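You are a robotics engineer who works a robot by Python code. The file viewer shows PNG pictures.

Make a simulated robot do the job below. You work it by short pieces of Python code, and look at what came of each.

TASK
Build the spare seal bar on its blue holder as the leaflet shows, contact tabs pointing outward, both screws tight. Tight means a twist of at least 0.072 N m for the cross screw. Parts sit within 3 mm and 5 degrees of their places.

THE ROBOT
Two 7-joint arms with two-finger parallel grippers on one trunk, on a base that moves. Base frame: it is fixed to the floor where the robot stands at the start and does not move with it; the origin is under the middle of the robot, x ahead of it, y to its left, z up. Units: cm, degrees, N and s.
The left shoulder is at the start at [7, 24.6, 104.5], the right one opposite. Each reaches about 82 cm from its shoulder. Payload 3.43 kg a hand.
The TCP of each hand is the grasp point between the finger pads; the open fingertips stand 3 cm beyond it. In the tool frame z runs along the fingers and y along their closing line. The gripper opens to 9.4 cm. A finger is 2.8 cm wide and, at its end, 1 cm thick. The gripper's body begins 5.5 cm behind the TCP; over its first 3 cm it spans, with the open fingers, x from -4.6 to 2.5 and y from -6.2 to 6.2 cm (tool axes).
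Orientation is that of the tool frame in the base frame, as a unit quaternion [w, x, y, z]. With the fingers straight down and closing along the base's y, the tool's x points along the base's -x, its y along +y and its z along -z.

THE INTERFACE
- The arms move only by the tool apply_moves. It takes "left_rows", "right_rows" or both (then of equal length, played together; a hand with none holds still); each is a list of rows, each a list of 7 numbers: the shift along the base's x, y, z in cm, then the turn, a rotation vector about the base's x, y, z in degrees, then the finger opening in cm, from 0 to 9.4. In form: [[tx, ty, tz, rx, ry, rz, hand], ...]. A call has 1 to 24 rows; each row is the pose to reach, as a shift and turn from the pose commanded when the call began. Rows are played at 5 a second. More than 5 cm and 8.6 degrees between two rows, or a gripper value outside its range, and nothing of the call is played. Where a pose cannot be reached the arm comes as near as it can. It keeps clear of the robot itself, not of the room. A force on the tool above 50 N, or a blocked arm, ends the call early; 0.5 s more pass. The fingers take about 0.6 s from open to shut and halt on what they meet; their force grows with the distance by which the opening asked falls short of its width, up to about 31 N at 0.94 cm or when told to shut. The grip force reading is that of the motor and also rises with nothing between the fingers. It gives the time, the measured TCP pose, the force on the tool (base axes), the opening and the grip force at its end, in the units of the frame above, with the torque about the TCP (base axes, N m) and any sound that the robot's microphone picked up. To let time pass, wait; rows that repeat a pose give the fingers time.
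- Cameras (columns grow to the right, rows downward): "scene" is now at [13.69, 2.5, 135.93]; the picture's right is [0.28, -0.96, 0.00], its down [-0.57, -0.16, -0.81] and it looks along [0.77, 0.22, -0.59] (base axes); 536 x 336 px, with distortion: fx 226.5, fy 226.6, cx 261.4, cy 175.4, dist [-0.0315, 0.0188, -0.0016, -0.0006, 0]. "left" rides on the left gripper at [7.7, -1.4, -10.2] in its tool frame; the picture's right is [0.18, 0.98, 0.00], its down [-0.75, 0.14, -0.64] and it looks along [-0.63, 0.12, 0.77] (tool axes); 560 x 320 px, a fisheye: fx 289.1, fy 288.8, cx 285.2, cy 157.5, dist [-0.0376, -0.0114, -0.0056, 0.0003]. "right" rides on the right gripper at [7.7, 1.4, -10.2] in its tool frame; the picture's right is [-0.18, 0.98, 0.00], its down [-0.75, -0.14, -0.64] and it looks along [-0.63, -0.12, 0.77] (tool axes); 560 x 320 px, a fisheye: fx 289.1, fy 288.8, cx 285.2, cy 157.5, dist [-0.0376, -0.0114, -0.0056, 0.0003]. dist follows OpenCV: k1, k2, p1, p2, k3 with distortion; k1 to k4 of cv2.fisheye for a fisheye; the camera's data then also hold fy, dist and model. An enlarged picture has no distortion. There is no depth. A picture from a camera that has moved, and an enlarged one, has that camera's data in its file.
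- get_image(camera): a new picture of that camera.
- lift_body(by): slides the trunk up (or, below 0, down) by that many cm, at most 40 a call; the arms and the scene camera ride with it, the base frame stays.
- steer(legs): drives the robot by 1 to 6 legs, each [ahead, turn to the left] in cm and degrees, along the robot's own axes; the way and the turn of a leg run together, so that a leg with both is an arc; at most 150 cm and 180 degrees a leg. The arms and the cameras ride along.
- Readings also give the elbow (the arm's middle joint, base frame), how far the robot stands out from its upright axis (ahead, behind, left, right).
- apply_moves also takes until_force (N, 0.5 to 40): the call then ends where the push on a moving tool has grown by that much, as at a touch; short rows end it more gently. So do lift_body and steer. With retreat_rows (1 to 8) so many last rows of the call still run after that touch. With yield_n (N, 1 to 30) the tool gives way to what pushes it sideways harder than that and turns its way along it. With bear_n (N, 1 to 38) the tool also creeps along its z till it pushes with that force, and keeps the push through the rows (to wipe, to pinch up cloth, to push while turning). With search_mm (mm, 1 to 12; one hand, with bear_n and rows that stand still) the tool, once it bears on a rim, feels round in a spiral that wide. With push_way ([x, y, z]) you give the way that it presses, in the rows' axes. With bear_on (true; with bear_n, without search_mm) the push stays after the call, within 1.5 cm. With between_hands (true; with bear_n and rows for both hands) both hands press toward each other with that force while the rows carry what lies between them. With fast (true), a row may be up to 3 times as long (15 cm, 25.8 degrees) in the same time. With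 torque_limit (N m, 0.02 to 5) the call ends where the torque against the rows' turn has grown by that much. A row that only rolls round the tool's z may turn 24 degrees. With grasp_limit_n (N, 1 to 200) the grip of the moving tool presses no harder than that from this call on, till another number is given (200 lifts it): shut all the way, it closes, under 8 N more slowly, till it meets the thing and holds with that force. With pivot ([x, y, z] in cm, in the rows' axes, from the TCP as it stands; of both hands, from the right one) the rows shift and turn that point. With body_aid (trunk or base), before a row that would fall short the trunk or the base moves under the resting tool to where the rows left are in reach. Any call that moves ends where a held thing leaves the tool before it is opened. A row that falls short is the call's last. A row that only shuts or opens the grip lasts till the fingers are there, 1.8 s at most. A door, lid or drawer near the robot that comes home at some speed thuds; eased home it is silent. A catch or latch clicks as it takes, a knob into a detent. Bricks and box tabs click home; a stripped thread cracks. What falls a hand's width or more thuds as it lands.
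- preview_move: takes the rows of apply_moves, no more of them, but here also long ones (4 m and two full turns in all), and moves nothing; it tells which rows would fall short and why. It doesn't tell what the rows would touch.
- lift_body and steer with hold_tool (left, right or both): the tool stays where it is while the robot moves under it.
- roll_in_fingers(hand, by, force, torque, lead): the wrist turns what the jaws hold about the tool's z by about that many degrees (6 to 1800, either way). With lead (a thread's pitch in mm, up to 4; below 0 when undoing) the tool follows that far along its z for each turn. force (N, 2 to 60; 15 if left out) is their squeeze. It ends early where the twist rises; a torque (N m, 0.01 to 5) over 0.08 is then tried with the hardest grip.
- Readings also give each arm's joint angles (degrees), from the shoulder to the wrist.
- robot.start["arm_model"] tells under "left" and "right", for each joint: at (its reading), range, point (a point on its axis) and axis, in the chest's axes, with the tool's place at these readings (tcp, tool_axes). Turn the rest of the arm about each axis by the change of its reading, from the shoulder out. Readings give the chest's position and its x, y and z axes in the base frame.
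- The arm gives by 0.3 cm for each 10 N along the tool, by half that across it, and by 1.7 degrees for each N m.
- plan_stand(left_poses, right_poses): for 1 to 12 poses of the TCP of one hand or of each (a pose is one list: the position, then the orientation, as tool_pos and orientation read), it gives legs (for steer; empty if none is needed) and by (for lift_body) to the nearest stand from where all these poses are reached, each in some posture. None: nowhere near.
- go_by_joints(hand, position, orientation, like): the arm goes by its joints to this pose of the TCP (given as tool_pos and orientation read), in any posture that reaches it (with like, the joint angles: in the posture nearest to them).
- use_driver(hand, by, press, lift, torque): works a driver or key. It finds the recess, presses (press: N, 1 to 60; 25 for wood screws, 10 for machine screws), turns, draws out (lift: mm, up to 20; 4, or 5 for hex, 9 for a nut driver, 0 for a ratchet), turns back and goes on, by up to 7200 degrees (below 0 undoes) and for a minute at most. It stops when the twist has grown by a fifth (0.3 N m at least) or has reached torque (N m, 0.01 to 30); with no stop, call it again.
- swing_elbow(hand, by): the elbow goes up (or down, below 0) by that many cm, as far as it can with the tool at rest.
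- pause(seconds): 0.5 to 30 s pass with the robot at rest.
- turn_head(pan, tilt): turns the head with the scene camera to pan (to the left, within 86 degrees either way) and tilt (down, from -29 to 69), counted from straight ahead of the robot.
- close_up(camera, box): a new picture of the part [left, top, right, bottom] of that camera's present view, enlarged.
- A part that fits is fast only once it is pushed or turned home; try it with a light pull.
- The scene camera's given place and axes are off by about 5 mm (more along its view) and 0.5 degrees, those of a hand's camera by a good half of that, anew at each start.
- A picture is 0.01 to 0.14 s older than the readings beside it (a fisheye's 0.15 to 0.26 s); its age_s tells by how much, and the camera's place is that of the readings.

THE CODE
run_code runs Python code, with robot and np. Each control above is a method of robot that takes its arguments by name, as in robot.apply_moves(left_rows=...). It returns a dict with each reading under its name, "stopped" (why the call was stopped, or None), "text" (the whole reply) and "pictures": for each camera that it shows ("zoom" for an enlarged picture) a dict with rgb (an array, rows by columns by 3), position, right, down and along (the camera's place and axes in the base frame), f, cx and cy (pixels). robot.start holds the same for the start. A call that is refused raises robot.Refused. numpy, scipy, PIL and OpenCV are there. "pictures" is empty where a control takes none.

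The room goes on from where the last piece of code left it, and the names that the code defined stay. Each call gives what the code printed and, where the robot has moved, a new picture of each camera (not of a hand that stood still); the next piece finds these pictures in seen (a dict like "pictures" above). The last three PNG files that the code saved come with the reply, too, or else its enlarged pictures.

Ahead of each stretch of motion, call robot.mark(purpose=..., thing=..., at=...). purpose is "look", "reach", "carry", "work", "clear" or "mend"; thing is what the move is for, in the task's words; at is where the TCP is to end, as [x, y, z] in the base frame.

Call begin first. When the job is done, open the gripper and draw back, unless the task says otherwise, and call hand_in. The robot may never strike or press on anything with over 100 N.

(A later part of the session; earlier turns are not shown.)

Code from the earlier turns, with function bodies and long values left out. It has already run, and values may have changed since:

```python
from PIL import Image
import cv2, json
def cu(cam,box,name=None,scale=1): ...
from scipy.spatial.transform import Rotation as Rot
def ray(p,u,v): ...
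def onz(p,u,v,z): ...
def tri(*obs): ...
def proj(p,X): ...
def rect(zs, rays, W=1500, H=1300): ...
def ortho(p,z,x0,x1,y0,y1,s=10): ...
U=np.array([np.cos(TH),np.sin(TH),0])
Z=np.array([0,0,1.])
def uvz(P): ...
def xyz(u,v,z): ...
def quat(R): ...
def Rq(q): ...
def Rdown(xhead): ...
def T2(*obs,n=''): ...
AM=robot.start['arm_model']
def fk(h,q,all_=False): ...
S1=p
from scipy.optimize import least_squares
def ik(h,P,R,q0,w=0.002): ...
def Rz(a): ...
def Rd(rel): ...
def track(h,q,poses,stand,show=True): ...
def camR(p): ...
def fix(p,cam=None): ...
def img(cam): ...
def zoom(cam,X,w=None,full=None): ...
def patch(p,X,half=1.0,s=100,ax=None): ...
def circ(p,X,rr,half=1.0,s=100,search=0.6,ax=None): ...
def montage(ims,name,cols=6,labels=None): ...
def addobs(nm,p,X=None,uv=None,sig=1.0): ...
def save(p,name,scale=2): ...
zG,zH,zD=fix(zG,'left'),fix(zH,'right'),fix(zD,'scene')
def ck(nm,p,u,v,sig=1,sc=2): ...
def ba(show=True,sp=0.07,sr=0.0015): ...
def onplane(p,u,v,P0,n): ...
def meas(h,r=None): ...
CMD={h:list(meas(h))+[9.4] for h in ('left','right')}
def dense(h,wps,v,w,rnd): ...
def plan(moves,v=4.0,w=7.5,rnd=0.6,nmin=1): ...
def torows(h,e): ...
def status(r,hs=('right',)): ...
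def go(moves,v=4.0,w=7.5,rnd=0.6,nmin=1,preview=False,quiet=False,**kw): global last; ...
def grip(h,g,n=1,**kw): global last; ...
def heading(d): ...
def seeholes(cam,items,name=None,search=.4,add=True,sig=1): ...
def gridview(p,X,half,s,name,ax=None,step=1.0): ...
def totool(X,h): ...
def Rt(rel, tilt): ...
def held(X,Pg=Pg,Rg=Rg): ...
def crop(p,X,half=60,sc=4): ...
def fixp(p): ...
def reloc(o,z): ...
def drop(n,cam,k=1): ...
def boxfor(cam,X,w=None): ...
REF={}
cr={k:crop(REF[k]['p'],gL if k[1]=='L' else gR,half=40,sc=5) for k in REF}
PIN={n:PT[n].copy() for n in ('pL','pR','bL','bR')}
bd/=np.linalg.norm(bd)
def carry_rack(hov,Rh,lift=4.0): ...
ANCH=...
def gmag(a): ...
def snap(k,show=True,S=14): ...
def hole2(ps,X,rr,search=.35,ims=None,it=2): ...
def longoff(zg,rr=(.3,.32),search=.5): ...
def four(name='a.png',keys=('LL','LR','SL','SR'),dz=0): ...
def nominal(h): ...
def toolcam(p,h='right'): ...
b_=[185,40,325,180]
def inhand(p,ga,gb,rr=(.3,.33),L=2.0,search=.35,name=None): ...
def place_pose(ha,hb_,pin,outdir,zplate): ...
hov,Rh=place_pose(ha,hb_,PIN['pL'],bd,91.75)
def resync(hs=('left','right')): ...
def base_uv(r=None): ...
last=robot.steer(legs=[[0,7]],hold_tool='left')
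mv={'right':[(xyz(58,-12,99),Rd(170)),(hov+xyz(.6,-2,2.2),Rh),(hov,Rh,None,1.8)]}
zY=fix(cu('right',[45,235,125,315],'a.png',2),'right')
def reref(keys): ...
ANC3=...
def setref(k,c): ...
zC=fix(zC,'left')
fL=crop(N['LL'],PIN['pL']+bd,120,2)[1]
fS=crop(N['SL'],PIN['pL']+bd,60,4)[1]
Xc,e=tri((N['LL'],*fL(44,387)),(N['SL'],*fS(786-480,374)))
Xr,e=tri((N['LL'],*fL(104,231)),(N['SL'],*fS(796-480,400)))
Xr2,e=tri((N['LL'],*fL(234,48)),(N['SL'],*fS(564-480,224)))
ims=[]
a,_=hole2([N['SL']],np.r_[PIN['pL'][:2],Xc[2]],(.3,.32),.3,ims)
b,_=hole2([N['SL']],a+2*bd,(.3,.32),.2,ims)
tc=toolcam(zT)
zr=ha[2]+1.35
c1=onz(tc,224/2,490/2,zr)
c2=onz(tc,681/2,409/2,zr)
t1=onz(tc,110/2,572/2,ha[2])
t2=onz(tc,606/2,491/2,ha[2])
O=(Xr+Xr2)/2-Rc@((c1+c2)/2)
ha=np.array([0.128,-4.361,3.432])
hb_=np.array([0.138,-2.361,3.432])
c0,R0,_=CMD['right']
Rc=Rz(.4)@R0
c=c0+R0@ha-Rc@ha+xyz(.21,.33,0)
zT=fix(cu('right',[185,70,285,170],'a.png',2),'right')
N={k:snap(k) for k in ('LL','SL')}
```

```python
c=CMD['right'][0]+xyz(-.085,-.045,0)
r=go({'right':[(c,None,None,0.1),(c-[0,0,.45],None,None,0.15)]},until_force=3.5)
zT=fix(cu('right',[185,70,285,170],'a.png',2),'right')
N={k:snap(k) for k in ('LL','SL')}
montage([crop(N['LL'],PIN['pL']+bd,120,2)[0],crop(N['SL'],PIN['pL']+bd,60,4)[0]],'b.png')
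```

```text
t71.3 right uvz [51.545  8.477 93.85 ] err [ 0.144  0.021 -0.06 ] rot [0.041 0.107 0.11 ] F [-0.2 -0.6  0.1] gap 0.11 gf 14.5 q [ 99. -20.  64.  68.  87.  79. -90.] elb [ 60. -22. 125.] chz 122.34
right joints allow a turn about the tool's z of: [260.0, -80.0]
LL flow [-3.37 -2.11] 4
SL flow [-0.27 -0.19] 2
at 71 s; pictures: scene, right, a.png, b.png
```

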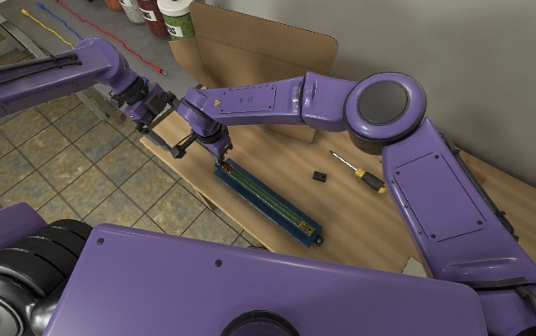

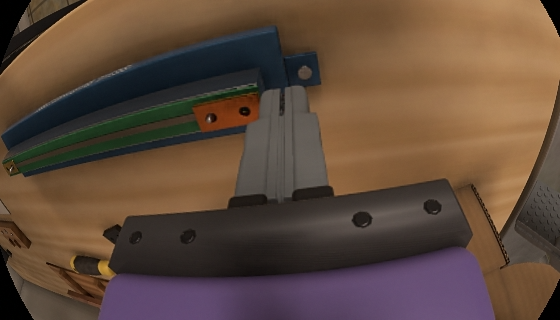

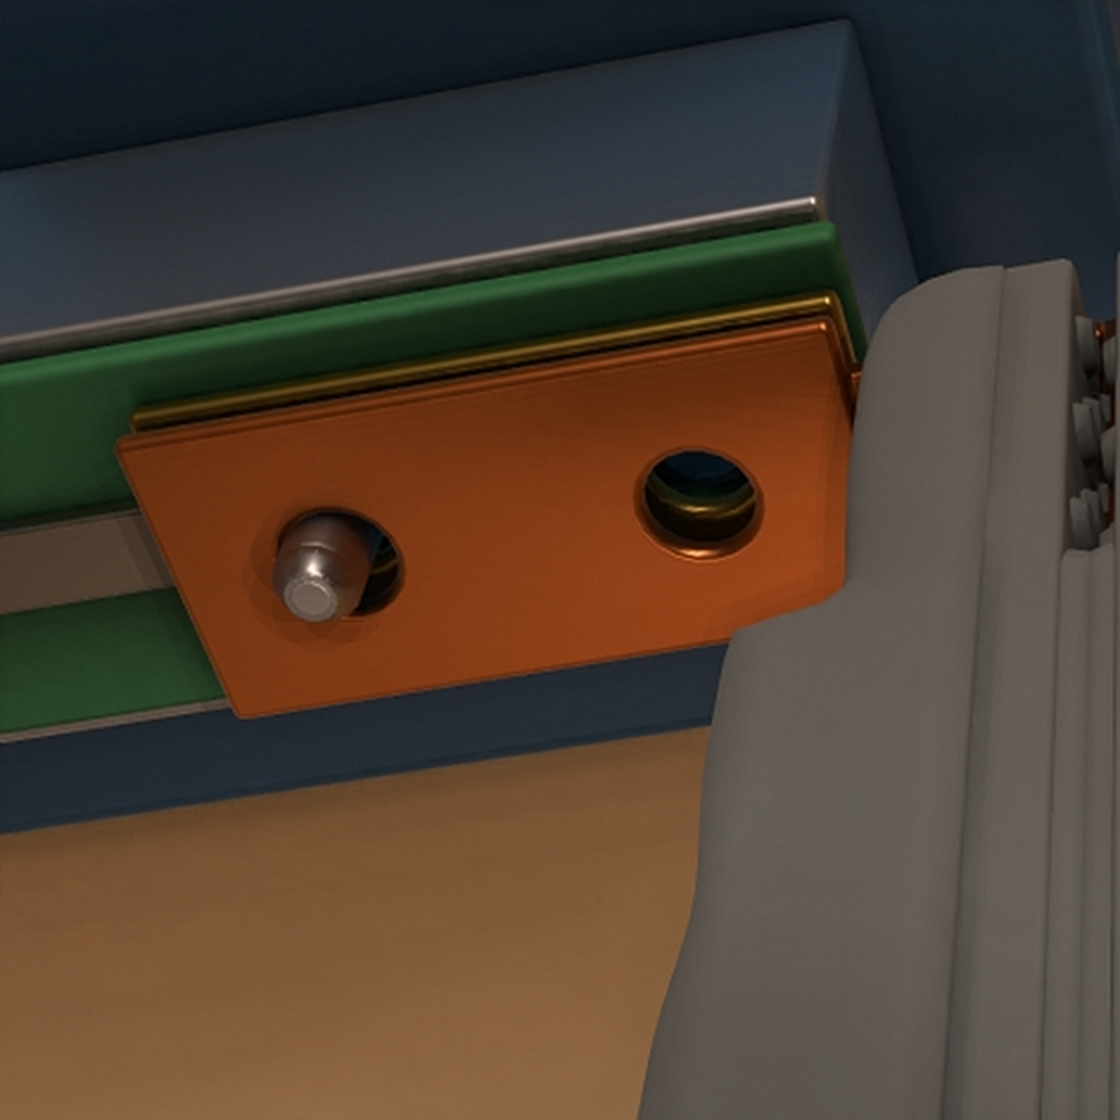

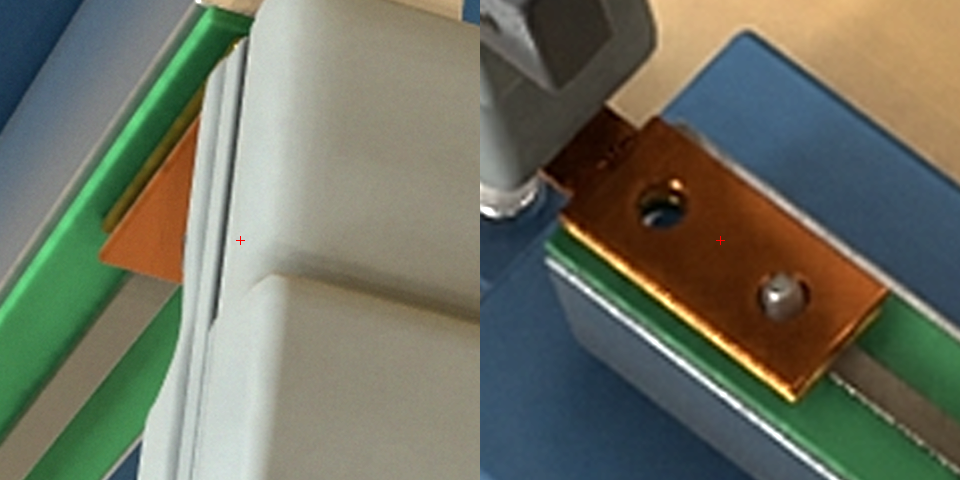

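```python
c=CMD['right'][0]-[0,0,.16]
r=go({'right':[(c,None,None,0.16)]},quiet=True)
robot.mark(purpose='clear',thing='first contact tab',at=list(c+[0,0,6]))
r=grip('right',0.9)
r=go({'right':[(c+[0,0,2.5],None,0.9,1.5),(c+xyz(1,-3.5,6),None,3.0,2.5)]})
zT=zoom('right',PIN['bL']+[0,0,.5],w=110);save(zT,'a.png')
N={k:snap(k) for k in ('LL','SL')}
montage([crop(N['LL'],PIN['pL']+1.5*bd,160,2)[0],crop(N['SL'],PIN['pL']+1.5*bd,64,5)[0]],'b.png')
```

```text
t72.5 right uvz [51.622  8.582 93.76 ] err [0.221 0.126 0.01 ] rot [ 0.107 -0.041  0.11 ] F [0.1 0.2 0.6] gap 0.95 gf 0.0 q [ 98. -20.  64.  68.  87.  79. -90.] elb [ 60. -21. 125.] chz 122.34
right joints allow a turn about the tool's z of: [260.0, -80.0]
t74.5 right uvz [52.525  5.042 99.61 ] err [ 0.124  0.086 -0.14 ] rot [0.188 0.174 0.11 ] F [ 0.7 -1.1  0.2] gap 3.03 gf 0.0 q [107. -11.  69.  82.  88.  82. -88.] elb [ 63. -25. 129.] chz 122.34
right joints allow a turn about the tool's z of: [260.0, -80.0]
LL flow [-3.91 -1.25] 4
SL flow [-0.28 -0.02] 2
at 75 s; pictures: scene, right, a.png, b.png
```

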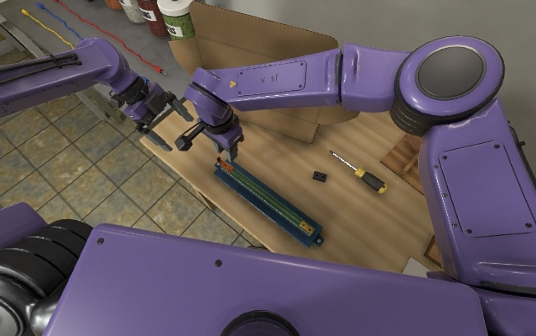

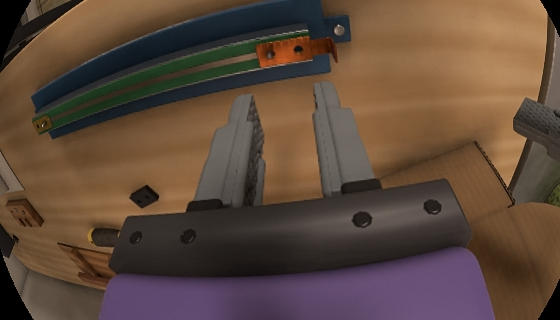

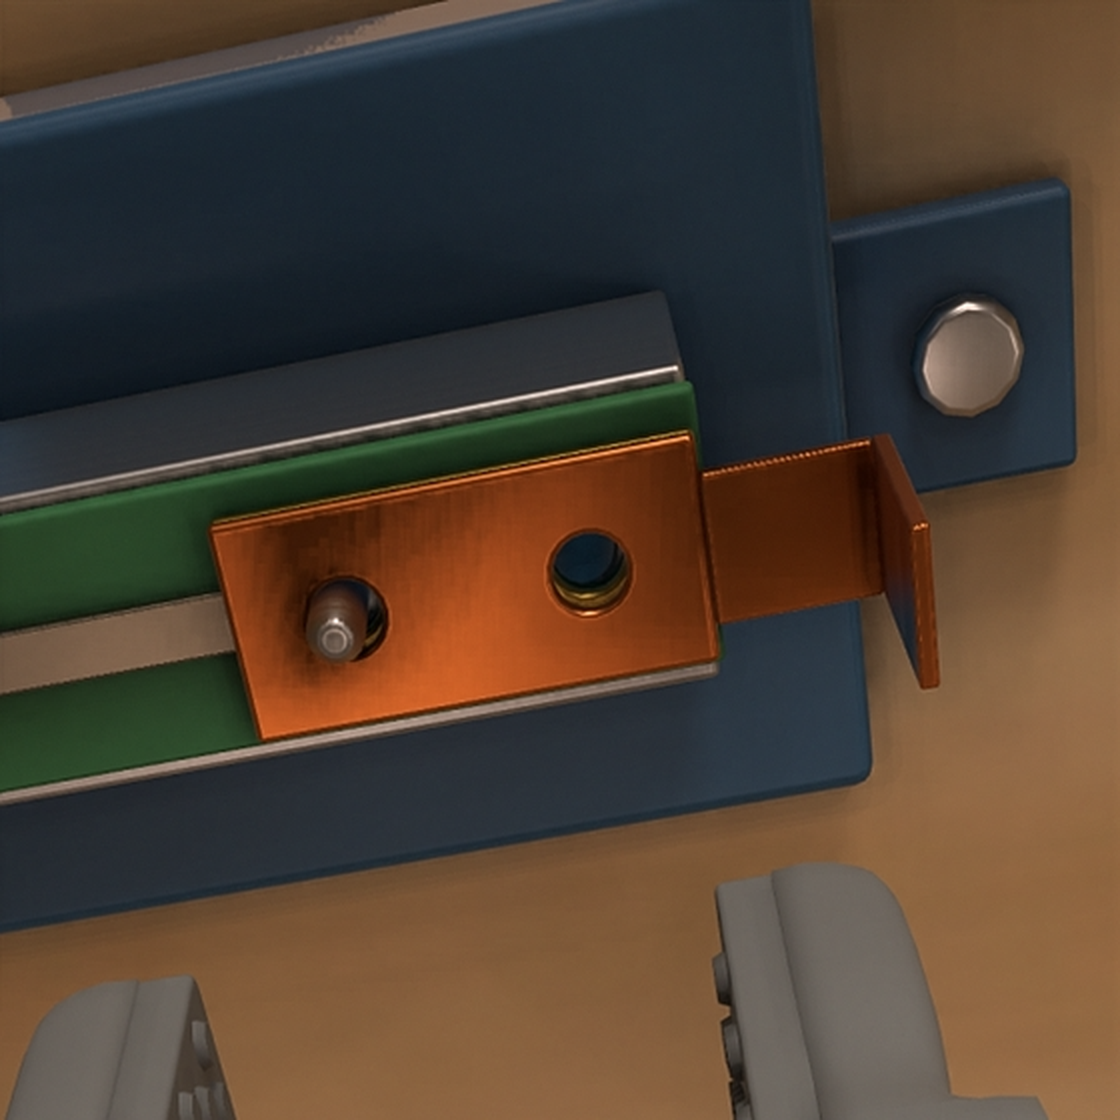

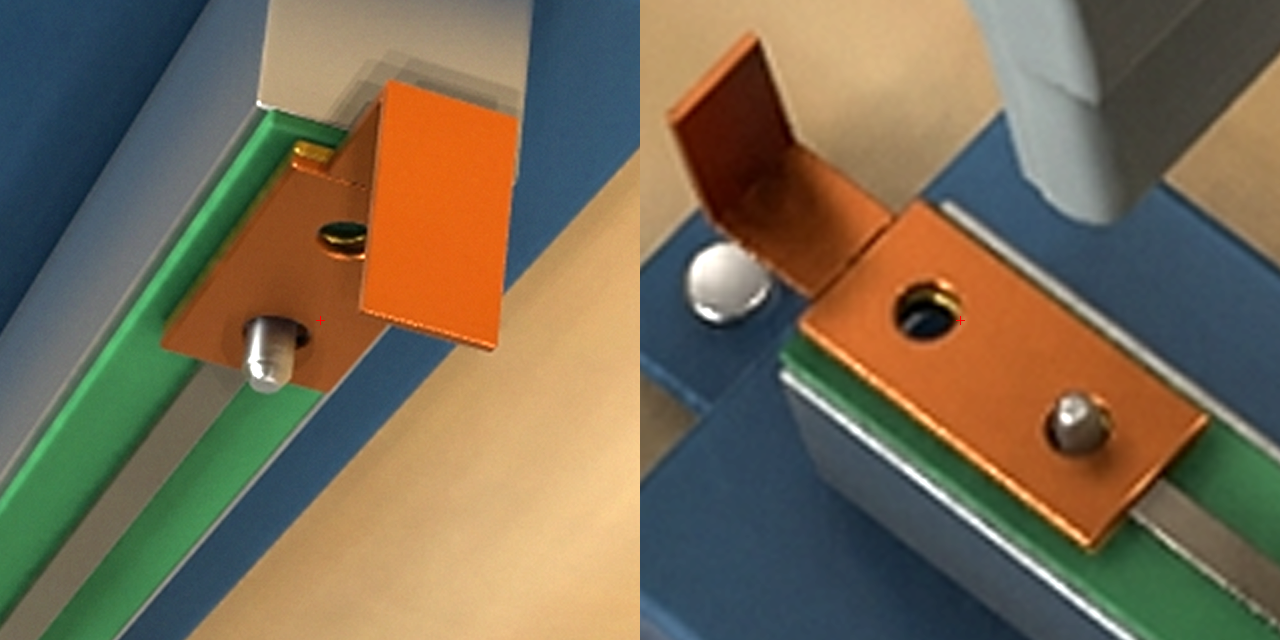

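```python
zw=fix(cu('left',[0,140,160,320],'a.png',1.5),'left')
LF=np.array([xyz(43.4+(58.5-43.4)*t-.8*s,-48.7-42*s,86+(112.6-86)*t) for s in np.linspace(0,1,22) for t in np.linspace(0,1,14)])
def segd(Pts,a,b):
    d=b-a;t=np.clip((Pts-a)@d/(d@d),0,1);return np.linalg.norm(Pts-a-t[:,None]*d,axis=1).min()
def armclear(q,stand,h='right',Pts=None):
    Pts=LF if Pts is None else Pts
    C=xyz(*stand[:3]);Rc=Rz(40.6+stand[3]);P,R,pts=fk(h,q,True);w=pts@Rc.T+C;P=Rc@P+C
    return np.array([segd(Pts,w[0],w[1])-7,segd(Pts,w[1],w[3])-6,segd(Pts,w[3],w[5])-4,segd(Pts,w[5],w[6])-5]),uvz(w[3])
def sols(h,P,R,stand,q0):
    C=xyz(*stand[:3]);Rc=Rz(40.6+stand[3]);P1=Rc.T@(P-C);R1=Rc.T@R;out=[]
    for j1 in range(70,171,20):
        q=np.array(q0,float);q[0]=j1;lo,hi=np.array(AM[h]['range']).T
        def f(x):
            p,r=fk(h,np.r_[j1,x]);return np.r_[p-P1,Rot.from_matrix(r@R1.T).as_rotvec()*30]
        s=least_squares(f,np.clip(q[1:],lo[1:]+.1,hi[1:]-.1),bounds=(lo[1:],hi[1:]),max_nfev=40)
        if np.linalg.norm(s.fun)<.05: out.append(np.r_[j1,s.x])
    return out
T2u=xyz(63.8,-100.6,89.5)
for stand in [(36.7,-23.8,125.5,15),(40,-25.6,125.5,5),(38,-30,125.5,10),(37,-33,125.5,15)]:
    for hd,lean in [(165,0),(-15,0)]:
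        for q in sols('right',T2u,Rt(hd,lean),stand,[120,80,20,70,90,70,-150 if hd>90 else 30]):
            cl,el=armclear(q,stand);print(stand,hd,np.round(q),cl.round(1),el.round())
```

```text
(36.7, -23.8, 125.5, 15) -15 [ 70. 107.  53.  50. 121.  64. -62.] [ 8.8  9.  -1.3  7.3] [ 51. -75. 126.]
(36.7, -23.8, 125.5, 15) -15 [ 90. 112.  50.  50.  98.  71. -59.] [ 8.8  8.5 -2.4  7.3] [ 49. -75. 124.]
(36.7, -23.8, 125.5, 15) -15 [110. 119.  54.  50.  71.  83. -60.] [ 8.8  7.6 -3.7  7.3] [ 47. -74. 120.]
(36.7, -23.8, 125.5, 15) -15 [130. 126.  62.  50.  40.  97. -67.] [ 8.8  5.4 -3.3  7.3] [ 46. -73. 115.]
(36.7, -23.8, 125.5, 15) -15 [150. 131.  73.  50.   7. 110. -80.] [ 8.8  1.2 -2.9  7.3] [ 49. -71. 111.]
(40, -25.6, 125.5, 5) -15 [ 70. 106.  67.  65.  99.  65. -49.] [ 9.  10.  -1.   7.3] [ 46. -78. 126.]
(40, -25.6, 125.5, 5) -15 [ 90. 110.  58.  65.  85.  72. -48.] [ 9.  10.  -1.5  7.3] [ 44. -78. 124.]
(40, -25.6, 125.5, 5) -15 [110. 115.  53.  65.  67.  82. -51.] [ 9.   9.9 -1.8  7.3] [ 43. -77. 120.]
(40, -25.6, 125.5, 5) -15 [130. 123.  52.  65.  44.  95. -58.] [ 9.   8.9 -2.8  7.3] [ 42. -76. 115.]
(40, -25.6, 125.5, 5) -15 [150. 131.  57.  65.  15. 111. -71.] [ 9.   4.9 -3.4  7.3] [ 44. -74. 110.]
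(40, -25.6, 125.5, 5) -15 [170.  73. -66.  65. 148.  50. -62.] [ 9.  10.   0.9  7.3] [ 54. -78. 131.]
(38, -30, 125.5, 10) 165 [130.  59. -61.  77.  50. -47. -68.] [8.9 9.6 3.5 7.3] [ 64. -77. 132.]
(38, -30, 125.5, 10) -15 [ 70. 116.  67.  77.  95.  62. -40.] [8.9 9.9 0.3 7.3] [ 44. -82. 128.]
(38, -30, 125.5, 10) -15 [ 90. 121.  61.  77.  77.  73. -41.] [ 8.9  9.9 -0.2  7.3] [ 41. -81. 124.]
(38, -30, 125.5, 10) -15 [110. 127.  59.  77.  56.  87. -46.] [ 8.9  9.9 -0.8  7.3] [ 40. -80. 119.]
(38, -30, 125.5, 10) -15 [130. 135.  61.  77.  31. 103. -57.] [ 8.9  8.9 -2.1  7.3] [ 40. -77. 112.]
(38, -30, 125.5, 10) -15 [150. 142.  67.  77.   1. 120. -74.] [ 8.9  4.  -3.1  7.3] [ 43. -74. 106.]
(38, -30, 125.5, 10) -15 [170.  67. -75.  77. 163.  42. -65.] [8.9 9.9 2.4 7.3] [ 56. -80. 134.]
(37, -33, 125.5, 15) 165 [130.  59. -67.  84.  62. -47. -76.] [8.3 9.1 4.2 7.3] [ 67. -78. 133.]
(37, -33, 125.5, 15) -15 [ 70. 124.  64.  84.  94.  59. -36.] [8.3 9.3 1.  7.3] [ 44. -83. 129.]
(37, -33, 125.5, 15) -15 [ 90. 130.  62.  84.  73.  73. -37.] [8.3 9.3 0.3 7.3] [ 40. -82. 124.]
(37, -33, 125.5, 15) -15 [110. 137.  63.  84.  50.  90. -45.] [ 8.3  9.3 -0.6  7.3] [ 39. -80. 118.]
(37, -33, 125.5, 15) -15 [130. 145.  67.  84.  24. 108. -59.] [ 8.3  8.1 -2.4  7.3] [ 39. -78. 110.]
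at 75 s; pictures: a.png
```

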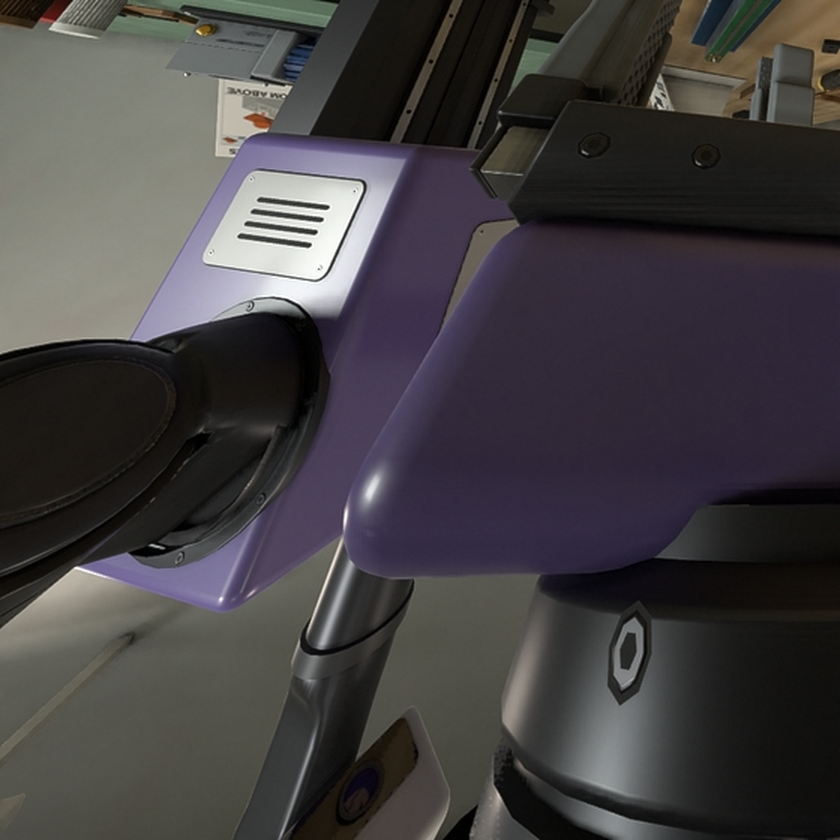

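```python
Cc=np.array(last['chest position']);Ax=np.array(last['chest axes'])
for nm,u,v in [('bot front',416,147),('top front',228,610),('bot rear',245,135)]:
    print(nm,Ax@(onplane(zw,u/1.5,v/1.5,Cc+16.3*Ax[1],Ax[1])-Cc))
def ik_sw(h,P,R,stand,q0,eldir):
    C=xyz(*stand[:3]);Rc=Rz(40.6+stand[3]);P1=Rc.T@(P-C);R1=Rc.T@R;lo,hi=np.array(AM[h]['range']).T
    def f(q):
        p,r,pts=fk(h,q,True);a=pts[5]-pts[1];a/=np.linalg.norm(a);e=pts[3]-pts[1];e-=a*(e@a);e/=np.linalg.norm(e)
        up=Z-a*a[2];up/=np.linalg.norm(up);lf=np.cross(up,a);t=np.radians(eldir);g=up*np.cos(t)+lf*np.sin(t)
        return np.r_[p-P1,Rot.from_matrix(r@R1.T).as_rotvec()*30,(e-g)*3]
    s=least_squares(f,np.clip(q0,lo+.1,hi-.1),bounds=(lo,hi),max_nfev=50);return s.x,np.linalg.norm(s.fun[:6]),np.linalg.norm(s.fun[6:])/3
for stand in [(36.7,-23.8,125.5,15),(38,-30,125.5,10),(37,-33,125.5,15),(36,-34,125.5,25)]:
    for lean in (0,10):
        q=np.array([70,116,67,77,95,62,-40.])
        for sw in (-45,-20,0,20,40):
            q,e,e2=ik_sw('right',T2u,Rt(-15,lean),stand,q,sw);cl,el=armclear(q,stand);print(stand,lean,sw,np.round(q),round(e,2),round(e2,2),cl.round(1),el.round())
```

```text
bot front [ 12.08   16.301 -16.251]
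top front [12.587 16.301  7.405]
bot rear [ -3.899  16.301 -15.948]
(36.7, -23.8, 125.5, 15) 0 -45 [ 81. 110.  51.  50. 108.  68. -60.] 0.0 0.0 [ 8.8  8.8 -1.9  7.3] [ 50. -75. 125.]
(36.7, -23.8, 125.5, 15) 0 -20 [ 48. 103.  61.  50. 139.  61. -67.] 0.0 0.0 [ 8.8  9.2 -0.4  7.3] [ 53. -75. 127.]
(36.7, -23.8, 125.5, 15) 0 0 [  5. 100.  86.  50. 164.  59. -76.] 0.0 0.01 [8.8 8.8 0.6 7.3] [ 57. -74. 128.]
(36.7, -23.8, 125.5, 15) 0 20 [  4. 100.  86.  50. 164.  59. -76.] 0.13 0.35 [8.8 8.7 0.6 7.4] [ 57. -74. 128.]
(36.7, -23.8, 125.5, 15) 0 40 [  3. 100.  87.  49. 164.  59. -76.] 0.24 0.68 [8.8 8.7 0.7 7.5] [ 57. -74. 128.]
(36.7, -23.8, 125.5, 15) 10 -45 [ 96. 103.  37.  39.  99.  81. -63.] 0.0 0.0 [ 8.8  5.3 -0.4  9.9] [ 53. -75. 123.]
(36.7, -23.8, 125.5, 15) 10 -20 [ 56.  96.  53.  39. 127.  74. -67.] 0.0 0.0 [8.8 6.  1.1 9.9] [ 56. -74. 124.]
(36.7, -23.8, 125.5, 15) 10 0 [-25.  95. 115.  39. 150.  72. -73.] 0.0 0.0 [8.8 6.3 2.2 9.9] [ 58. -74. 125.]
(36.7, -23.8, 125.5, 15) 10 20 [-59.  98. 137.  39. 164.  72. -77.] 0.06 0.14 [8.8 6.1 2.8 9.9] [ 60. -73. 125.]
(36.7, -23.8, 125.5, 15) 10 40 [-63.  97. 141.  38. 164.  73. -77.] 0.22 0.47 [ 8.8  5.8  2.8 10.1] [ 60. -73. 124.]
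(38, -30, 125.5, 10) 0 -45 [ 61. 114.  70.  77. 103.  58. -41.] 0.0 0.0 [8.9 9.9 0.6 7.3] [ 45. -82. 129.]
(38, -30, 125.5, 10) 0 -20 [ 18. 111.  91.  77. 137.  45. -51.] 0.0 0.0 [8.9 9.9 1.7 7.3] [ 52. -81. 133.]
(38, -30, 125.5, 10) 0 0 [-11. 113. 106.  77. 164.  42. -65.] 0.02 0.06 [8.9 9.9 2.4 7.3] [ 56. -80. 134.]
(38, -30, 125.5, 10) 0 20 [-12. 113. 106.  77. 164.  42. -65.] 0.13 0.4 [8.9 9.9 2.5 7.4] [ 57. -80. 134.]
(38, -30, 125.5, 10) 0 40 [-12. 113. 106.  77. 164.  42. -65.] 0.22 0.73 [8.9 9.9 2.5 7.4] [ 57. -80. 134.]
(38, -30, 125.5, 10) 10 -45 [ 59. 108.  72.  71.  96.  71. -42.] 0.0 0.0 [8.9 9.9 0.9 9.9] [ 48. -82. 128.]
(38, -30, 125.5, 10) 10 -20 [  8. 108. 101.  71. 127.  58. -49.] 0.0 0.0 [8.9 9.9 2.9 9.9] [ 54. -81. 131.]
(38, -30, 125.5, 10) 10 0 [-27. 112. 118.  71. 155.  53. -60.] 0.0 0.0 [8.9 9.9 4.2 9.9] [ 59. -80. 132.]
(38, -30, 125.5, 10) 10 20 [-36. 114. 122.  70. 164.  52. -65.] 0.07 0.23 [8.9 9.8 4.6 9.9] [ 61. -79. 132.]
(38, -30, 125.5, 10) 10 40 [-37. 114. 122.  70. 164.  53. -65.] 0.18 0.57 [ 8.9  9.8  4.7 10. ] [ 61. -79. 132.]
(37, -33, 125.5, 15) 0 -45 [ 64. 122.  66.  84. 101.  55. -36.] 0.0 0.0 [8.3 9.3 1.2 7.3] [ 45. -83. 130.]
(37, -33, 125.5, 15) 0 -20 [ 29. 117.  79.  84. 136.  41. -48.] 0.0 0.0 [8.3 9.3 2.3 7.3] [ 52. -83. 134.]
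(37, -33, 125.5, 15) 0 0 [  2. 115.  91.  84. 164.  37. -64.] 0.02 0.06 [8.3 9.3 3.  7.3] [ 57. -82. 135.]
(37, -33, 125.5, 15) 0 20 [  2. 115.  91.  83. 164.  37. -64.] 0.13 0.41 [8.3 9.3 3.1 7.4] [ 57. -82. 135.]
(37, -33, 125.5, 15) 0 40 [  1. 115.  92.  83. 164.  37. -63.] 0.22 0.74 [8.3 9.3 3.1 7.4] [ 57. -81. 135.]
(37, -33, 125.5, 15) 10 -45 [ 63. 116.  67.  78.  94.  68. -38.] 0.0 0.0 [8.3 9.3 1.6 9.9] [ 48. -84. 129.]
(37, -33, 125.5, 15) 10 -20 [ 23. 112.  85.  78. 126.  54. -45.] 0.0 0.0 [8.3 9.3 3.6 9.9] [ 54. -83. 133.]
(37, -33, 125.5, 15) 10 0 [-12. 113. 103.  78. 155.  48. -58.] 0.0 0.0 [8.3 9.3 4.9 9.9] [ 60. -81. 134.]
(37, -33, 125.5, 15) 10 20 [-22. 114. 107.  78. 164.  48. -63.] 0.07 0.24 [8.3 9.3 5.3 9.9] [ 61. -81. 134.]
(37, -33, 125.5, 15) 10 40 [-22. 114. 108.  78. 164.  48. -63.] 0.17 0.58 [ 8.3  9.3  5.4 10. ] [ 61. -80. 134.]
(36, -34, 125.5, 25) 0 -45 [ 71. 133.  57.  81. 101.  56. -42.] 0.0 0.0 [7.1 8.1 0.6 7.3] [ 46. -81. 130.]
(36, -34, 125.5, 25) 0 -20 [ 48. 124.  57.  81. 136.  43. -53.] 0.0 0.0 [7.1 8.1 2.1 7.3] [ 53. -81. 134.]
(36, -34, 125.5, 25) 0 0 [ 29. 118.  62.  81. 164.  39. -68.] 0.02 0.06 [7.1 8.1 2.9 7.3] [ 58. -80. 135.]
(36, -34, 125.5, 25) 0 20 [ 28. 118.  62.  81. 164.  39. -68.] 0.13 0.4 [7.1 8.1 3.  7.4] [ 58. -80. 135.]
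(36, -34, 125.5, 25) 0 40 [ 28. 118.  62.  81. 164.  39. -68.] 0.22 0.73 [7.1 8.1 3.  7.4] [ 58. -80. 135.]
(36, -34, 125.5, 25) 10 -45 [ 72. 128.  57.  75.  94.  69. -42.] 0.0 0.0 [7.1 8.1 1.3 9.9] [ 49. -82. 129.]
(36, -34, 125.5, 25) 10 -20 [ 47. 119.  59.  75. 126.  55. -49.] 0.0 0.0 [7.1 8.1 3.5 9.9] [ 55. -82. 132.]
(36, -34, 125.5, 25) 10 0 [ 20. 113.  68.  75. 154.  49. -62.] 0.0 0.0 [7.1 8.1 5.  9.9] [ 61. -80. 133.]
(36, -34, 125.5, 25) 10 20 [ 10. 112.  73.  75. 164.  49. -67.] 0.07 0.23 [7.1 8.1 5.4 9.9] [ 63. -80. 133.]
(36, -34, 125.5, 25) 10 40 [  9. 112.  73.  75. 164.  49. -67.] 0.17 0.57 [ 7.1  8.1  5.5 10. ] [ 63. -80. 133.]
at 75 s; pictures: none, as the robot has not moved
```

```python
for nm,u,v in [('col rear',312,135),('col front',392,140)]:
    print(nm,Ax@(onplane(zw,u/1.5,v/1.5,Cc+9.7*Ax[1],Ax[1])-Cc))
S1=fix(S1,'scene');zHf=fix(zH)
print('leg foot',uvz(onz(S1,641/2,378/2,0)),uvz(onz(S1,650/2,385/2,0)),uvz(onz(zHf,522/2,423/2,0)),uvz(onz(zHf,529/2,428/2,0)))
print('leg edge',[uvz(onplane(S1,u/2,v/2,xyz(33,-61,0),U)).round(1) for u,v in [(641,378),(690,295),(752,193)]])
print('table edge',[uvz(onz(S1,u/2,v/2,85.9)).round(1) for u,v in [(120,432),(400,283),(640,172)]])
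print('base',[onz(zHf,u/2,v/2,z).round(1) for u,v,z in [(466,168,22),(470,203,8),(686,110,20),(678,140,8),(545,275,8),(421,0,22)]])
def sim(h,q,steps,n=10,show=True):
    # steps: (P,R,stand); least-change IK along the way
    P0,R0,s0=steps[0];worst=[]
    for P1,R1,s1 in steps[1:]:
        rv=Rot.from_matrix(R1@R0.T).as_rotvec();m=np.full(4,99.);em=0
        for t in np.linspace(0,1,n+1)[1:]:
            s=np.array(s0)+(np.array(s1)-np.array(s0))*t;C=xyz(*s[:3]);Rc=Rz(40.6+s[3])
            q,e=ik(h,Rc.T@(P0+(P1-P0)*t-C),Rc.T@Rot.from_rotvec(rv*t).as_matrix()@R0,q);cl,el=armclear(q,s,h);m=np.minimum(m,cl);em=max(em,e)
        if show: print(uvz(P1).round(0),np.round(q),'err %.2f'%em,'clear',m.round(1),'elbow',el.round())
        P0,R0,s0=P1,R1,s1
    return q
sA=(25.1,-26.9,122.3,28.5);sB=(39,-31,125.5,15);H=xyz(81,-42,104);RH=Rd(60)
R2=Rt(-15,12);G2=xyz(63.8,-100.6,86.6)-3*R2[:,2];print(uvz(G2))
q=sim('right',last['right_joint angles'],[(CMD['right'][0],CMD['right'][1],sA),(xyz(64,-28,103),Rd(130),sA),(H,RH,sA),(H,RH,(25.1,-26.9,125.5,28.5)),(H,RH,(25.1,-26.9,125.5,-16.4)),(H,RH,(39,-31,125.5,-16.4)),(H,RH,sB),(xyz(82,-75,105),Rt(15,6),sB),(xyz(68,-99,104),R2,sB),(G2+[0,0,9],R2,sB),(G2,R2,sB)])
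ql=sim('left',last['left_joint angles'],[(*CMD['left'][:2],sA),(*CMD['left'][:2],(25.1,-26.9,125.5,-16.4)),(*CMD['left'][:2],(39,-31,125.5,-16.4)),(*CMD['left'][:2],sB)])
```

```text
col rear [ -8.312   9.701 -16.362]
col front [  0.945   9.701 -16.579]
leg foot [ 32.354 -63.124   0.   ] [ 29.048 -64.095   0.   ] [ 30.144 -62.465   0.   ] [ 33.532 -62.212   0.   ]
leg edge [array([ 33. , -64.7,  -3.6]), array([ 33. , -62.1,  49.6]), array([ 33. , -61.2,  79.8])]
table edge [array([40.5, 23.9, 85.9]), array([41.8, -9.1, 85.9]), array([ 40.9, -44.4,  85.9])]
base [array([  8.1, -22.1,  22. ]), array([  8.7, -25.4,   8. ]), array([ 9.3, 25. , 20. ]), array([ 9.3, 27.4,  8. ]), array([25. , -8.9,  8. ]), array([ -9.6, -22.9,  22. ])]
[  64.402 -100.761   89.534]
[ 64. -28. 103.] [132.  61.  47. 140.  74.  86. -56.] err 0.00 clear [11.6  8.8 12.3 16.8] elbow [ 66. -60. 132.]
[ 81. -42. 104.] [142.  86.  38. 116.  58. 107. -37.] err 0.00 clear [11.6  5.   7.4 14.9] elbow [ 60. -68. 124.]
[ 81. -42. 104.] [138.  86.  36. 116.  59. 100. -34.] err 0.00 clear [11.8  5.3  7.7 19. ] elbow [ 61. -68. 127.]
[ 81. -42. 104.] [103.   1.  63.  59.  89.  89. -51.] err 0.00 clear [14.4 10.5 11.9 19. ] elbow [ 53. -59. 131.]
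[ 81. -42. 104.] [110.  14.  66. 100.  84.  82. -21.] err 0.00 clear [15.  12.6 12.5 19. ] elbow [ 64. -69. 134.]
[ 81. -42. 104.] [125.  61.  48. 132.  71.  85.  -6.] err 0.00 clear [ 7.4  8.3 17.6 19. ] elbow [ 72. -73. 133.]
[ 82. -75. 105.] [120. 115.  66. 116.  32. 132. -46.] err 0.00 clear [ 7.4  2.1  3.6 18.5] elbow [ 51. -81. 120.]
[ 68. -99. 104.] [106. 127.  83.  82.  28. 133. -65.] err 0.00 clear [ 7.4  4.6  3.8 11.4] elbow [ 44. -81. 121.]
[  64. -101.   99.] [112. 132.  75.  79.  28. 125. -65.] err 0.00 clear [7.4 8.  1.3 9.3] elbow [ 43. -80. 118.]
[  64. -101.   90.] [125. 133.  62.  71.  27. 113. -61.] err 0.00 clear [ 7.4  6.2 -3.4  9.4] elbow [ 45. -79. 114.]
[ 48.  20. 101.] [  29.  147.   79.  121.    3.  -60. -128.] err 0.01 clear [37.6 43.4 71.7 71. ] elbow [ 33.  15. 145.]
[ 48.  20. 101.] [  25.  147.   57.  112.   15.  -68. -155.] err 0.00 clear [29.  35.8 65.1 71. ] elbow [ 47.  11. 146.]
[ 48.  20. 101.] [   4.  138.  116.  121.    4.  -60. -130.] err 0.00 clear [29.8 36.7 65.9 71. ] elbow [ 34.  15. 145.]
at 75 s; pictures: none, as the robot has not moved
```

```python
def overlay(p,name,sc=2,h='right'):
    P,R,pts=fk(h,last[h+'_joint angles'],True);w=pts@Ax+Cc;im=cv2.resize(p['rgb'],None,fx=sc,fy=sc,interpolation=cv2.INTER_CUBIC)
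    ch=[w[1],w[3],w[5],P@Ax+Cc]
    for a,b in zip(ch,ch[1:]):
        for t in np.linspace(0,1,9):
            X=a+(b-a)*t;u,v=proj(p,X);d=(X-p['position'])@p['along']
            if d>3 and abs(u)<3000 and abs(v)<3000:
                cv2.circle(im,(int(u*sc),int(v*sc)),2,(255,255,0),-1)
                if a is ch[1] and round(t*8)%2==0:
                    n=np.cross(b-a,X-p['position']);n/=np.linalg.norm(n)
                    for s_ in (-4,4): uu,vv=proj(p,X+s_*n);cv2.circle(im,(int(uu*sc),int(vv*sc)),3,(255,0,0),-1)
    Image.fromarray(im).save(name)
Cc=np.array(last['chest position']);Ax=np.array(last['chest axes'])
overlay(fix(cu('scene',[150,0,440,180]),'scene'),'a.png')
zw2=fix(cu('left',[30,10,200,230],'b.png',2),'left')
```

```text
at 75 s; pictures: a.png, b.png
```

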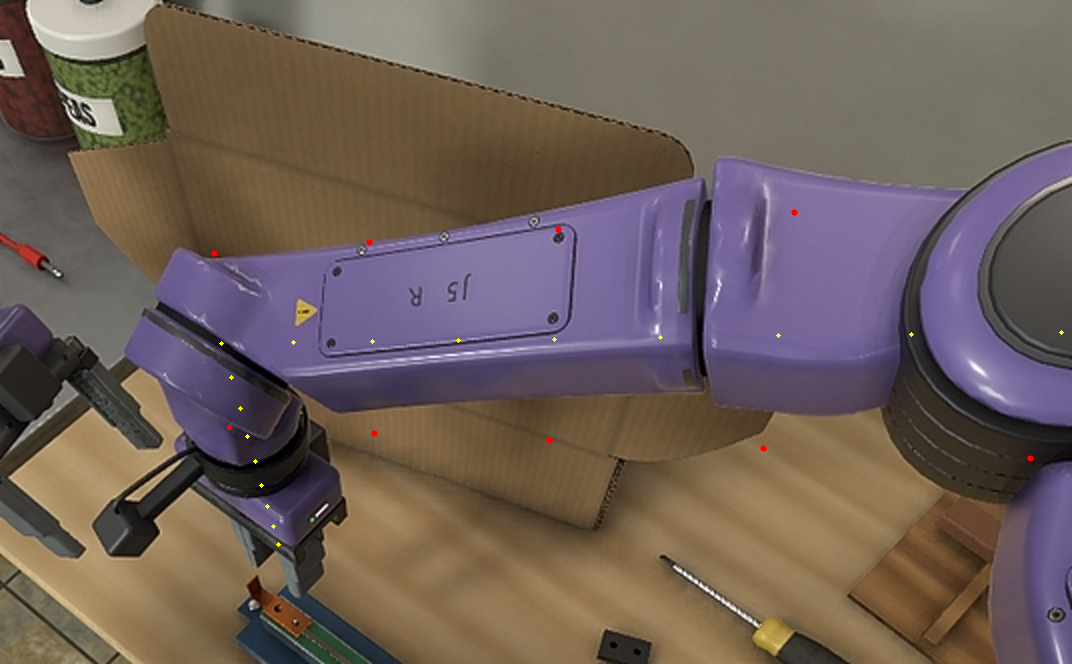

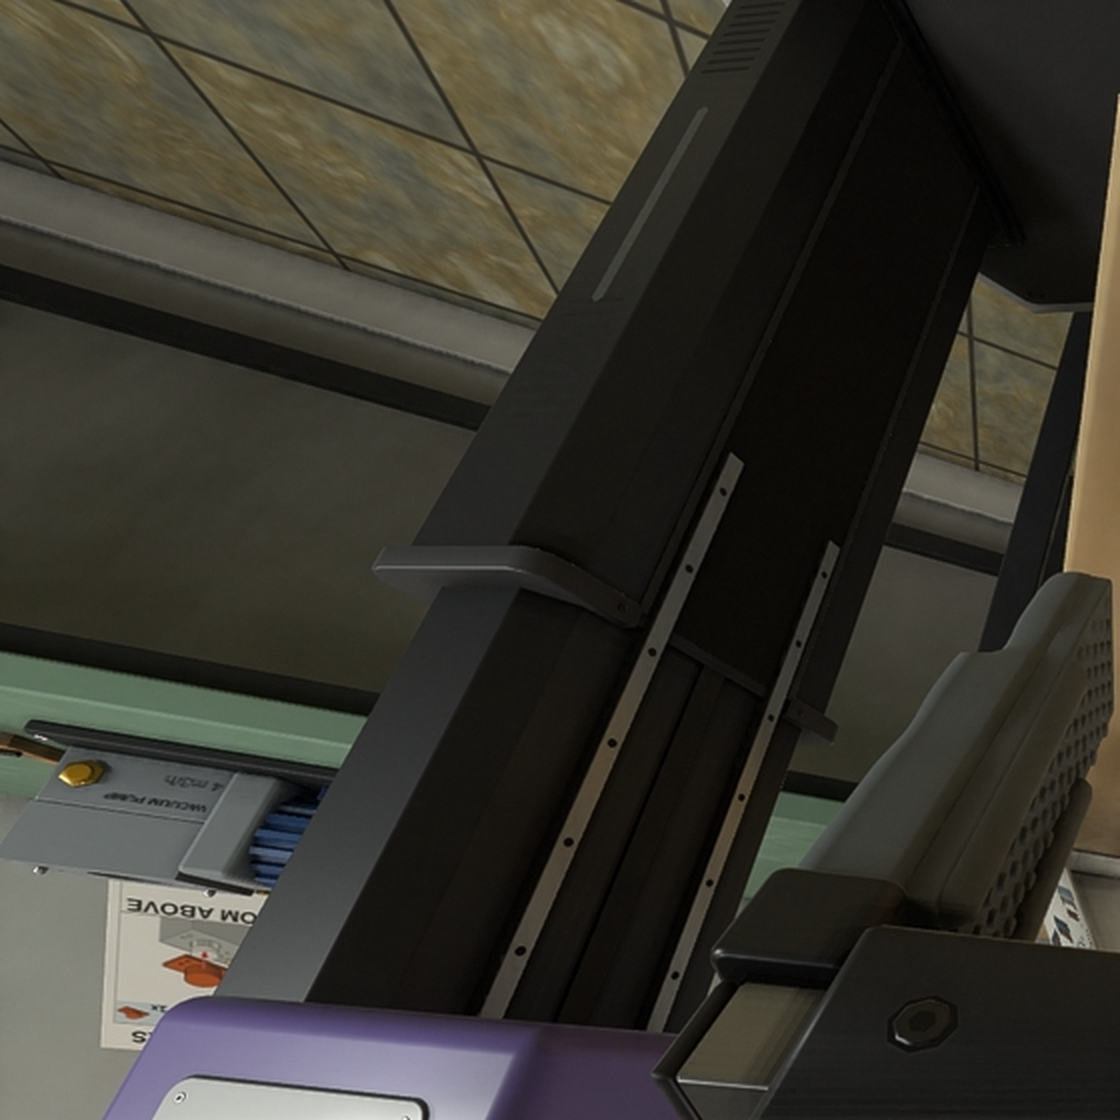

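```python
for a,b in [((734,457),(833,544)),((520,951),(675,975)),((624,608),(799,716))]:
    o,d1=ray(zw2,a[0]/2,a[1]/2);_,d2=ray(zw2,b[0]/2,b[1]/2);o=Ax@(o-Cc);d1=Ax@d1;d2=Ax@d2
    A=np.array([[d1[0],-d2[0]],[d1[1],d2[1]],[d1[2],-d2[2]]]);t=np.linalg.lstsq(A,[0,-2*o[1],0],rcond=None)[0];print(o+t[0]*d1+[0,0,Cc[2]],o+t[1]*d2+[0,0,Cc[2]])
print('collar corner',Ax@(onz(zw2,376/2,568/2,(o+t[0]*d1)[2]+Cc[2]+.6)-Cc),Ax@(onz(zw2,520/2,570/2,(o+t[0]*d1)[2]+Cc[2]+.6)-Cc))
def armclear(q,stand,h='right',Pts=None):
    Pts=LF if Pts is None else Pts
    C=xyz(*stand[:3]);Rc=Rz(40.6+stand[3]);P,R,pts=fk(h,q,True);w=pts@Rc.T+C;P=Rc@P+C
    return np.array([segd(Pts,w[0],w[1])-7,segd(Pts,w[1],w[3])-6,min(segd(Pts,w[3],w[4])-4.5,segd(Pts,w[4],w[5])-3.6),segd(Pts,w[5],w[6])-5]),uvz(w[3])
for stand in [(39,-31,125.5,15),(37,-31,125.5,15),(36,-31,125.5,25)]:
    for lean in (12,):
        R2=Rt(-15,lean);G2=xyz(63.8,-100.6,86.6)-3*R2[:,2]
        q=np.array([70,116,67,77,95,62,-40.])
        for sw in (-45,-30,-15,0):
            q,e,e2=ik_sw('right',G2,R2,stand,q,sw);cl,el=armclear(q,stand);print(stand,lean,sw,np.round(q),round(e,2),round(e2,2),cl.round(1),el.round())
```

```text
[-5.94   4.52  69.826] [-5.93  -4.52  69.812]
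[ -5.554   4.475 102.581] [ -5.552  -4.475 102.54 ]
[-5.708  6.794 83.059] [-5.842 -6.793 83.355]
collar corner [-15.917  11.351 -38.682] [ -6.845  11.231 -38.681]
(39, -31, 125.5, 15) 12 -45 [ 67. 115.  64.  71.  94.  73. -44.] 0.0 0.0 [ 7.4  8.4  2.7 10.9] [ 50. -82. 128.]
(39, -31, 125.5, 15) 12 -30 [ 45. 111.  72.  71. 112.  64. -46.] 0.0 0.0 [ 7.4  8.4  4.2 10.9] [ 53. -82. 130.]
(39, -31, 125.5, 15) 12 -15 [ 19. 110.  85.  71. 131.  58. -52.] 0.0 0.0 [ 7.4  8.4  5.6 10.9] [ 57. -81. 132.]
(39, -31, 125.5, 15) 12 0 [ -9. 110. 100.  71. 152.  54. -61.] 0.0 0.0 [ 7.4  8.4  6.7 10.9] [ 61. -80. 132.]
(37, -31, 125.5, 15) 12 -45 [ 66. 112.  65.  69.  95.  73. -43.] 0.0 0.0 [ 8.3  9.3  2.5 10.9] [ 49. -82. 128.]
(37, -31, 125.5, 15) 12 -30 [ 41. 109.  76.  69. 113.  65. -46.] 0.0 0.0 [ 8.3  9.3  3.9 10.9] [ 53. -82. 130.]
(37, -31, 125.5, 15) 12 -15 [ 13. 108.  92.  69. 132.  59. -51.] 0.0 0.0 [ 8.3  9.3  5.2 10.9] [ 56. -81. 131.]
(37, -31, 125.5, 15) 12 0 [-15. 109. 106.  69. 152.  55. -60.] 0.0 0.0 [ 8.3  9.3  6.4 10.9] [ 60. -80. 132.]
(36, -31, 125.5, 25) 12 -45 [ 77. 122.  53.  63.  95.  75. -50.] 0.0 0.0 [ 7.1  8.1  1.9 10.9] [ 51. -79. 127.]
(36, -31, 125.5, 25) 12 -30 [ 64. 117.  53.  63. 113.  68. -52.] 0.0 0.0 [ 7.1  8.1  3.5 10.9] [ 54. -79. 129.]
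(36, -31, 125.5, 25) 12 -15 [ 48. 112.  55.  63. 132.  62. -57.] 0.0 0.0 [ 7.1  8.1  4.9 10.9] [ 58. -79. 130.]
(36, -31, 125.5, 25) 12 0 [ 27. 108.  62.  63. 151.  59. -65.] 0.0 0.0 [ 7.1  8.1  6.1 10.9] [ 61. -78. 131.]
at 75 s; pictures: none, as the robot has not moved
```

```python
R2=Rt(-15,12);G2=xyz(63.8,-100.6,86.6)-3*R2[:,2];PRE2=G2+[0,0,11]
H=xyz(80,-44,105);RH=Rd(60)
qH=sim('right',last['right_joint angles'],[(CMD['right'][0],CMD['right'][1],sA),(xyz(66,-26,103),Rd(130),sA),(xyz(78,-36,105),Rd(85),sA),(H,RH,sA),(H,RH,(25.1,-26.9,125.5,-16.4)),(H,RH,(39,-31,125.5,-16.4)),(H,RH,sB)])
def jsim(q0,q1,stand,n=10):
    C=xyz(*stand[:3]);Rc=Rz(40.6+stand[3])
    for t in np.linspace(0,1,n+1):
        q=q0+(q1-q0)*t;P,R=fk('right',q);P=Rc@P+C;R=Rc@R;cl,el=armclear(q,stand)
        hp=np.array([P+R@np.array(a) for a in [(0,0,3),(9.5,1.4,-10),(0,5,-8),(0,-5,-8),(-4.6,0,-10)]])
        print(uvz(P).round(0),'z',uvz(R[:,2]).round(2),cl.round(1),'hand',round(min(np.linalg.norm(LF-x,axis=1).min() for x in hp),1),el.round())
for sw in (-15,0):
    qP,e,e2=ik_sw('right',PRE2,R2,sB,np.array([20,110,85,71,131,58,-52.]),sw);print(sw,qP.round(),e,e2)
    qG=sim('right',qP,[(PRE2,R2,sB),(G2+[0,0,5],R2,sB),(G2,R2,sB)])
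qP,e,e2=ik_sw('right',PRE2,R2,sB,np.array([20,110,85,71,131,58,-52.]),-8)
jsim(qH,qP,sB)
print('rows out');q=sim('right',qP,[(PRE2,R2,sB),(xyz(78,-80,104),Rt(5,12),sB),(H,Rt(20,12),sB)])
```

```text
[ 66. -26. 103.] [129.  56.  49. 134.  77.  84. -57.] err 0.00 clear [11.6  8.9 15.2 19.2] elbow [ 67. -58. 132.]
[ 78. -36. 105.] [139.  75.  40. 121.  68. 100. -48.] err 0.00 clear [11.6  7.4 11.4 17.8] elbow [ 63. -66. 128.]
[ 80. -44. 105.] [145.  93.  39. 119.  51. 117. -44.] err 0.00 clear [11.6  2.6  4.2 17.8] elbow [ 59. -70. 121.]
[ 80. -44. 105.] [104.   6.  65.  65.  87.  90. -50.] err 0.00 clear [12.8  7.1  9.  17.8] elbow [ 52. -61. 131.]
[ 80. -44. 105.] [111.  19.  67. 104.  82.  84. -22.] err 0.00 clear [15.  12.9 13.5 17.8] elbow [ 63. -71. 134.]
[ 80. -44. 105.] [126.  68.  49. 136.  67.  91. -10.] err 0.00 clear [ 7.4  8.2 17.9 17.8] elbow [ 70. -75. 132.]
-15 [ 13. 125.  92.  80. 131.  67. -57.] 4.001597530883839e-14 3.3306690738754696e-16
[  64. -101.   95.] [ 14. 117.  90.  76. 133.  61. -54.] err 0.00 clear [7.4 8.4 8.2 9.3] elbow [ 57. -80. 136.]
[  64. -101.   90.] [ 15. 109.  87.  71. 134.  57. -53.] err 0.00 clear [ 7.4  8.4  5.8 10. ] elbow [ 58. -81. 132.]
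0 [ -4. 126.  96.  80. 151.  63. -66.] 6.895698306957248e-12 3.766458683152209e-12
[  64. -101.   95.] [ -6. 118.  97.  76. 151.  57. -62.] err 0.00 clear [7.4 8.4 8.9 9.3] elbow [ 60. -79. 136.]
[  64. -101.   90.] [ -7. 110.  98.  71. 150.  54. -60.] err 0.00 clear [ 7.4  8.4  6.7 10. ] elbow [ 61. -80. 132.]
[ 80. -44. 105.] z [-0. -0. -1.] [ 7.4  8.2 17.9 17.8] hand 18.6 [ 70. -75. 132.]
[ 79. -45. 101.] z [-0.21  0.11 -0.97] [ 7.4  7.7 14.5 18.6] hand 19.3 [ 69. -77. 128.]
[ 78. -47.  98.] z [-0.36  0.24 -0.9 ] [ 7.4  6.9 11.3 19.7] hand 20.2 [ 67. -78. 126.]
[ 77. -51.  94.] z [-0.44  0.36 -0.82] [ 7.4  6.2  8.7 20.7] hand 21.6 [ 64. -79. 124.]
[ 76. -55.  91.] z [-0.46  0.47 -0.76] [ 7.4  5.7  6.6 21. ] hand 22.1 [ 61. -81. 124.]
[ 74. -61.  89.] z [-0.42  0.54 -0.73] [ 7.4  6.4  5.1 20.4] hand 21.2 [ 59. -81. 125.]
[ 71. -69.  87.] z [-0.36  0.56 -0.75] [ 7.4  8.2  4.  17.9] hand 18.9 [ 56. -82. 127.]
[ 68. -77.  87.] z [-0.29  0.52 -0.8 ] [ 7.4  8.4  4.2 13.9] hand 15.5 [ 55. -82. 130.]
[ 66. -85.  90.] z [-0.24  0.42 -0.88] [7.4 8.4 4.4 9.3] hand 11.6 [ 55. -81. 133.]
[ 64. -94.  94.] z [-0.21  0.26 -0.94] [7.4 8.4 6.6 7.5] hand 8.7 [ 56. -80. 137.]
[  64. -101.  101.] z [-0.2   0.05 -0.98] [ 7.4  8.4 11.9  9.4] hand 10.5 [ 58. -78. 140.]
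rows out
[ 78. -80. 104.] [ -8. 145. 129. 112. 133.  57. -38.] err 0.00 clear [ 7.4  8.4 12.1  8.9] elbow [ 62. -70. 147.]
[ 80. -44. 105.] [ 50.  62. 129. 127.  33. 141.   1.] err 0.00 clear [ 7.4  3.3  6.7 18.5] elbow [ 71. -73. 117.]
at 75 s; pictures: none, as the robot has not moved
```

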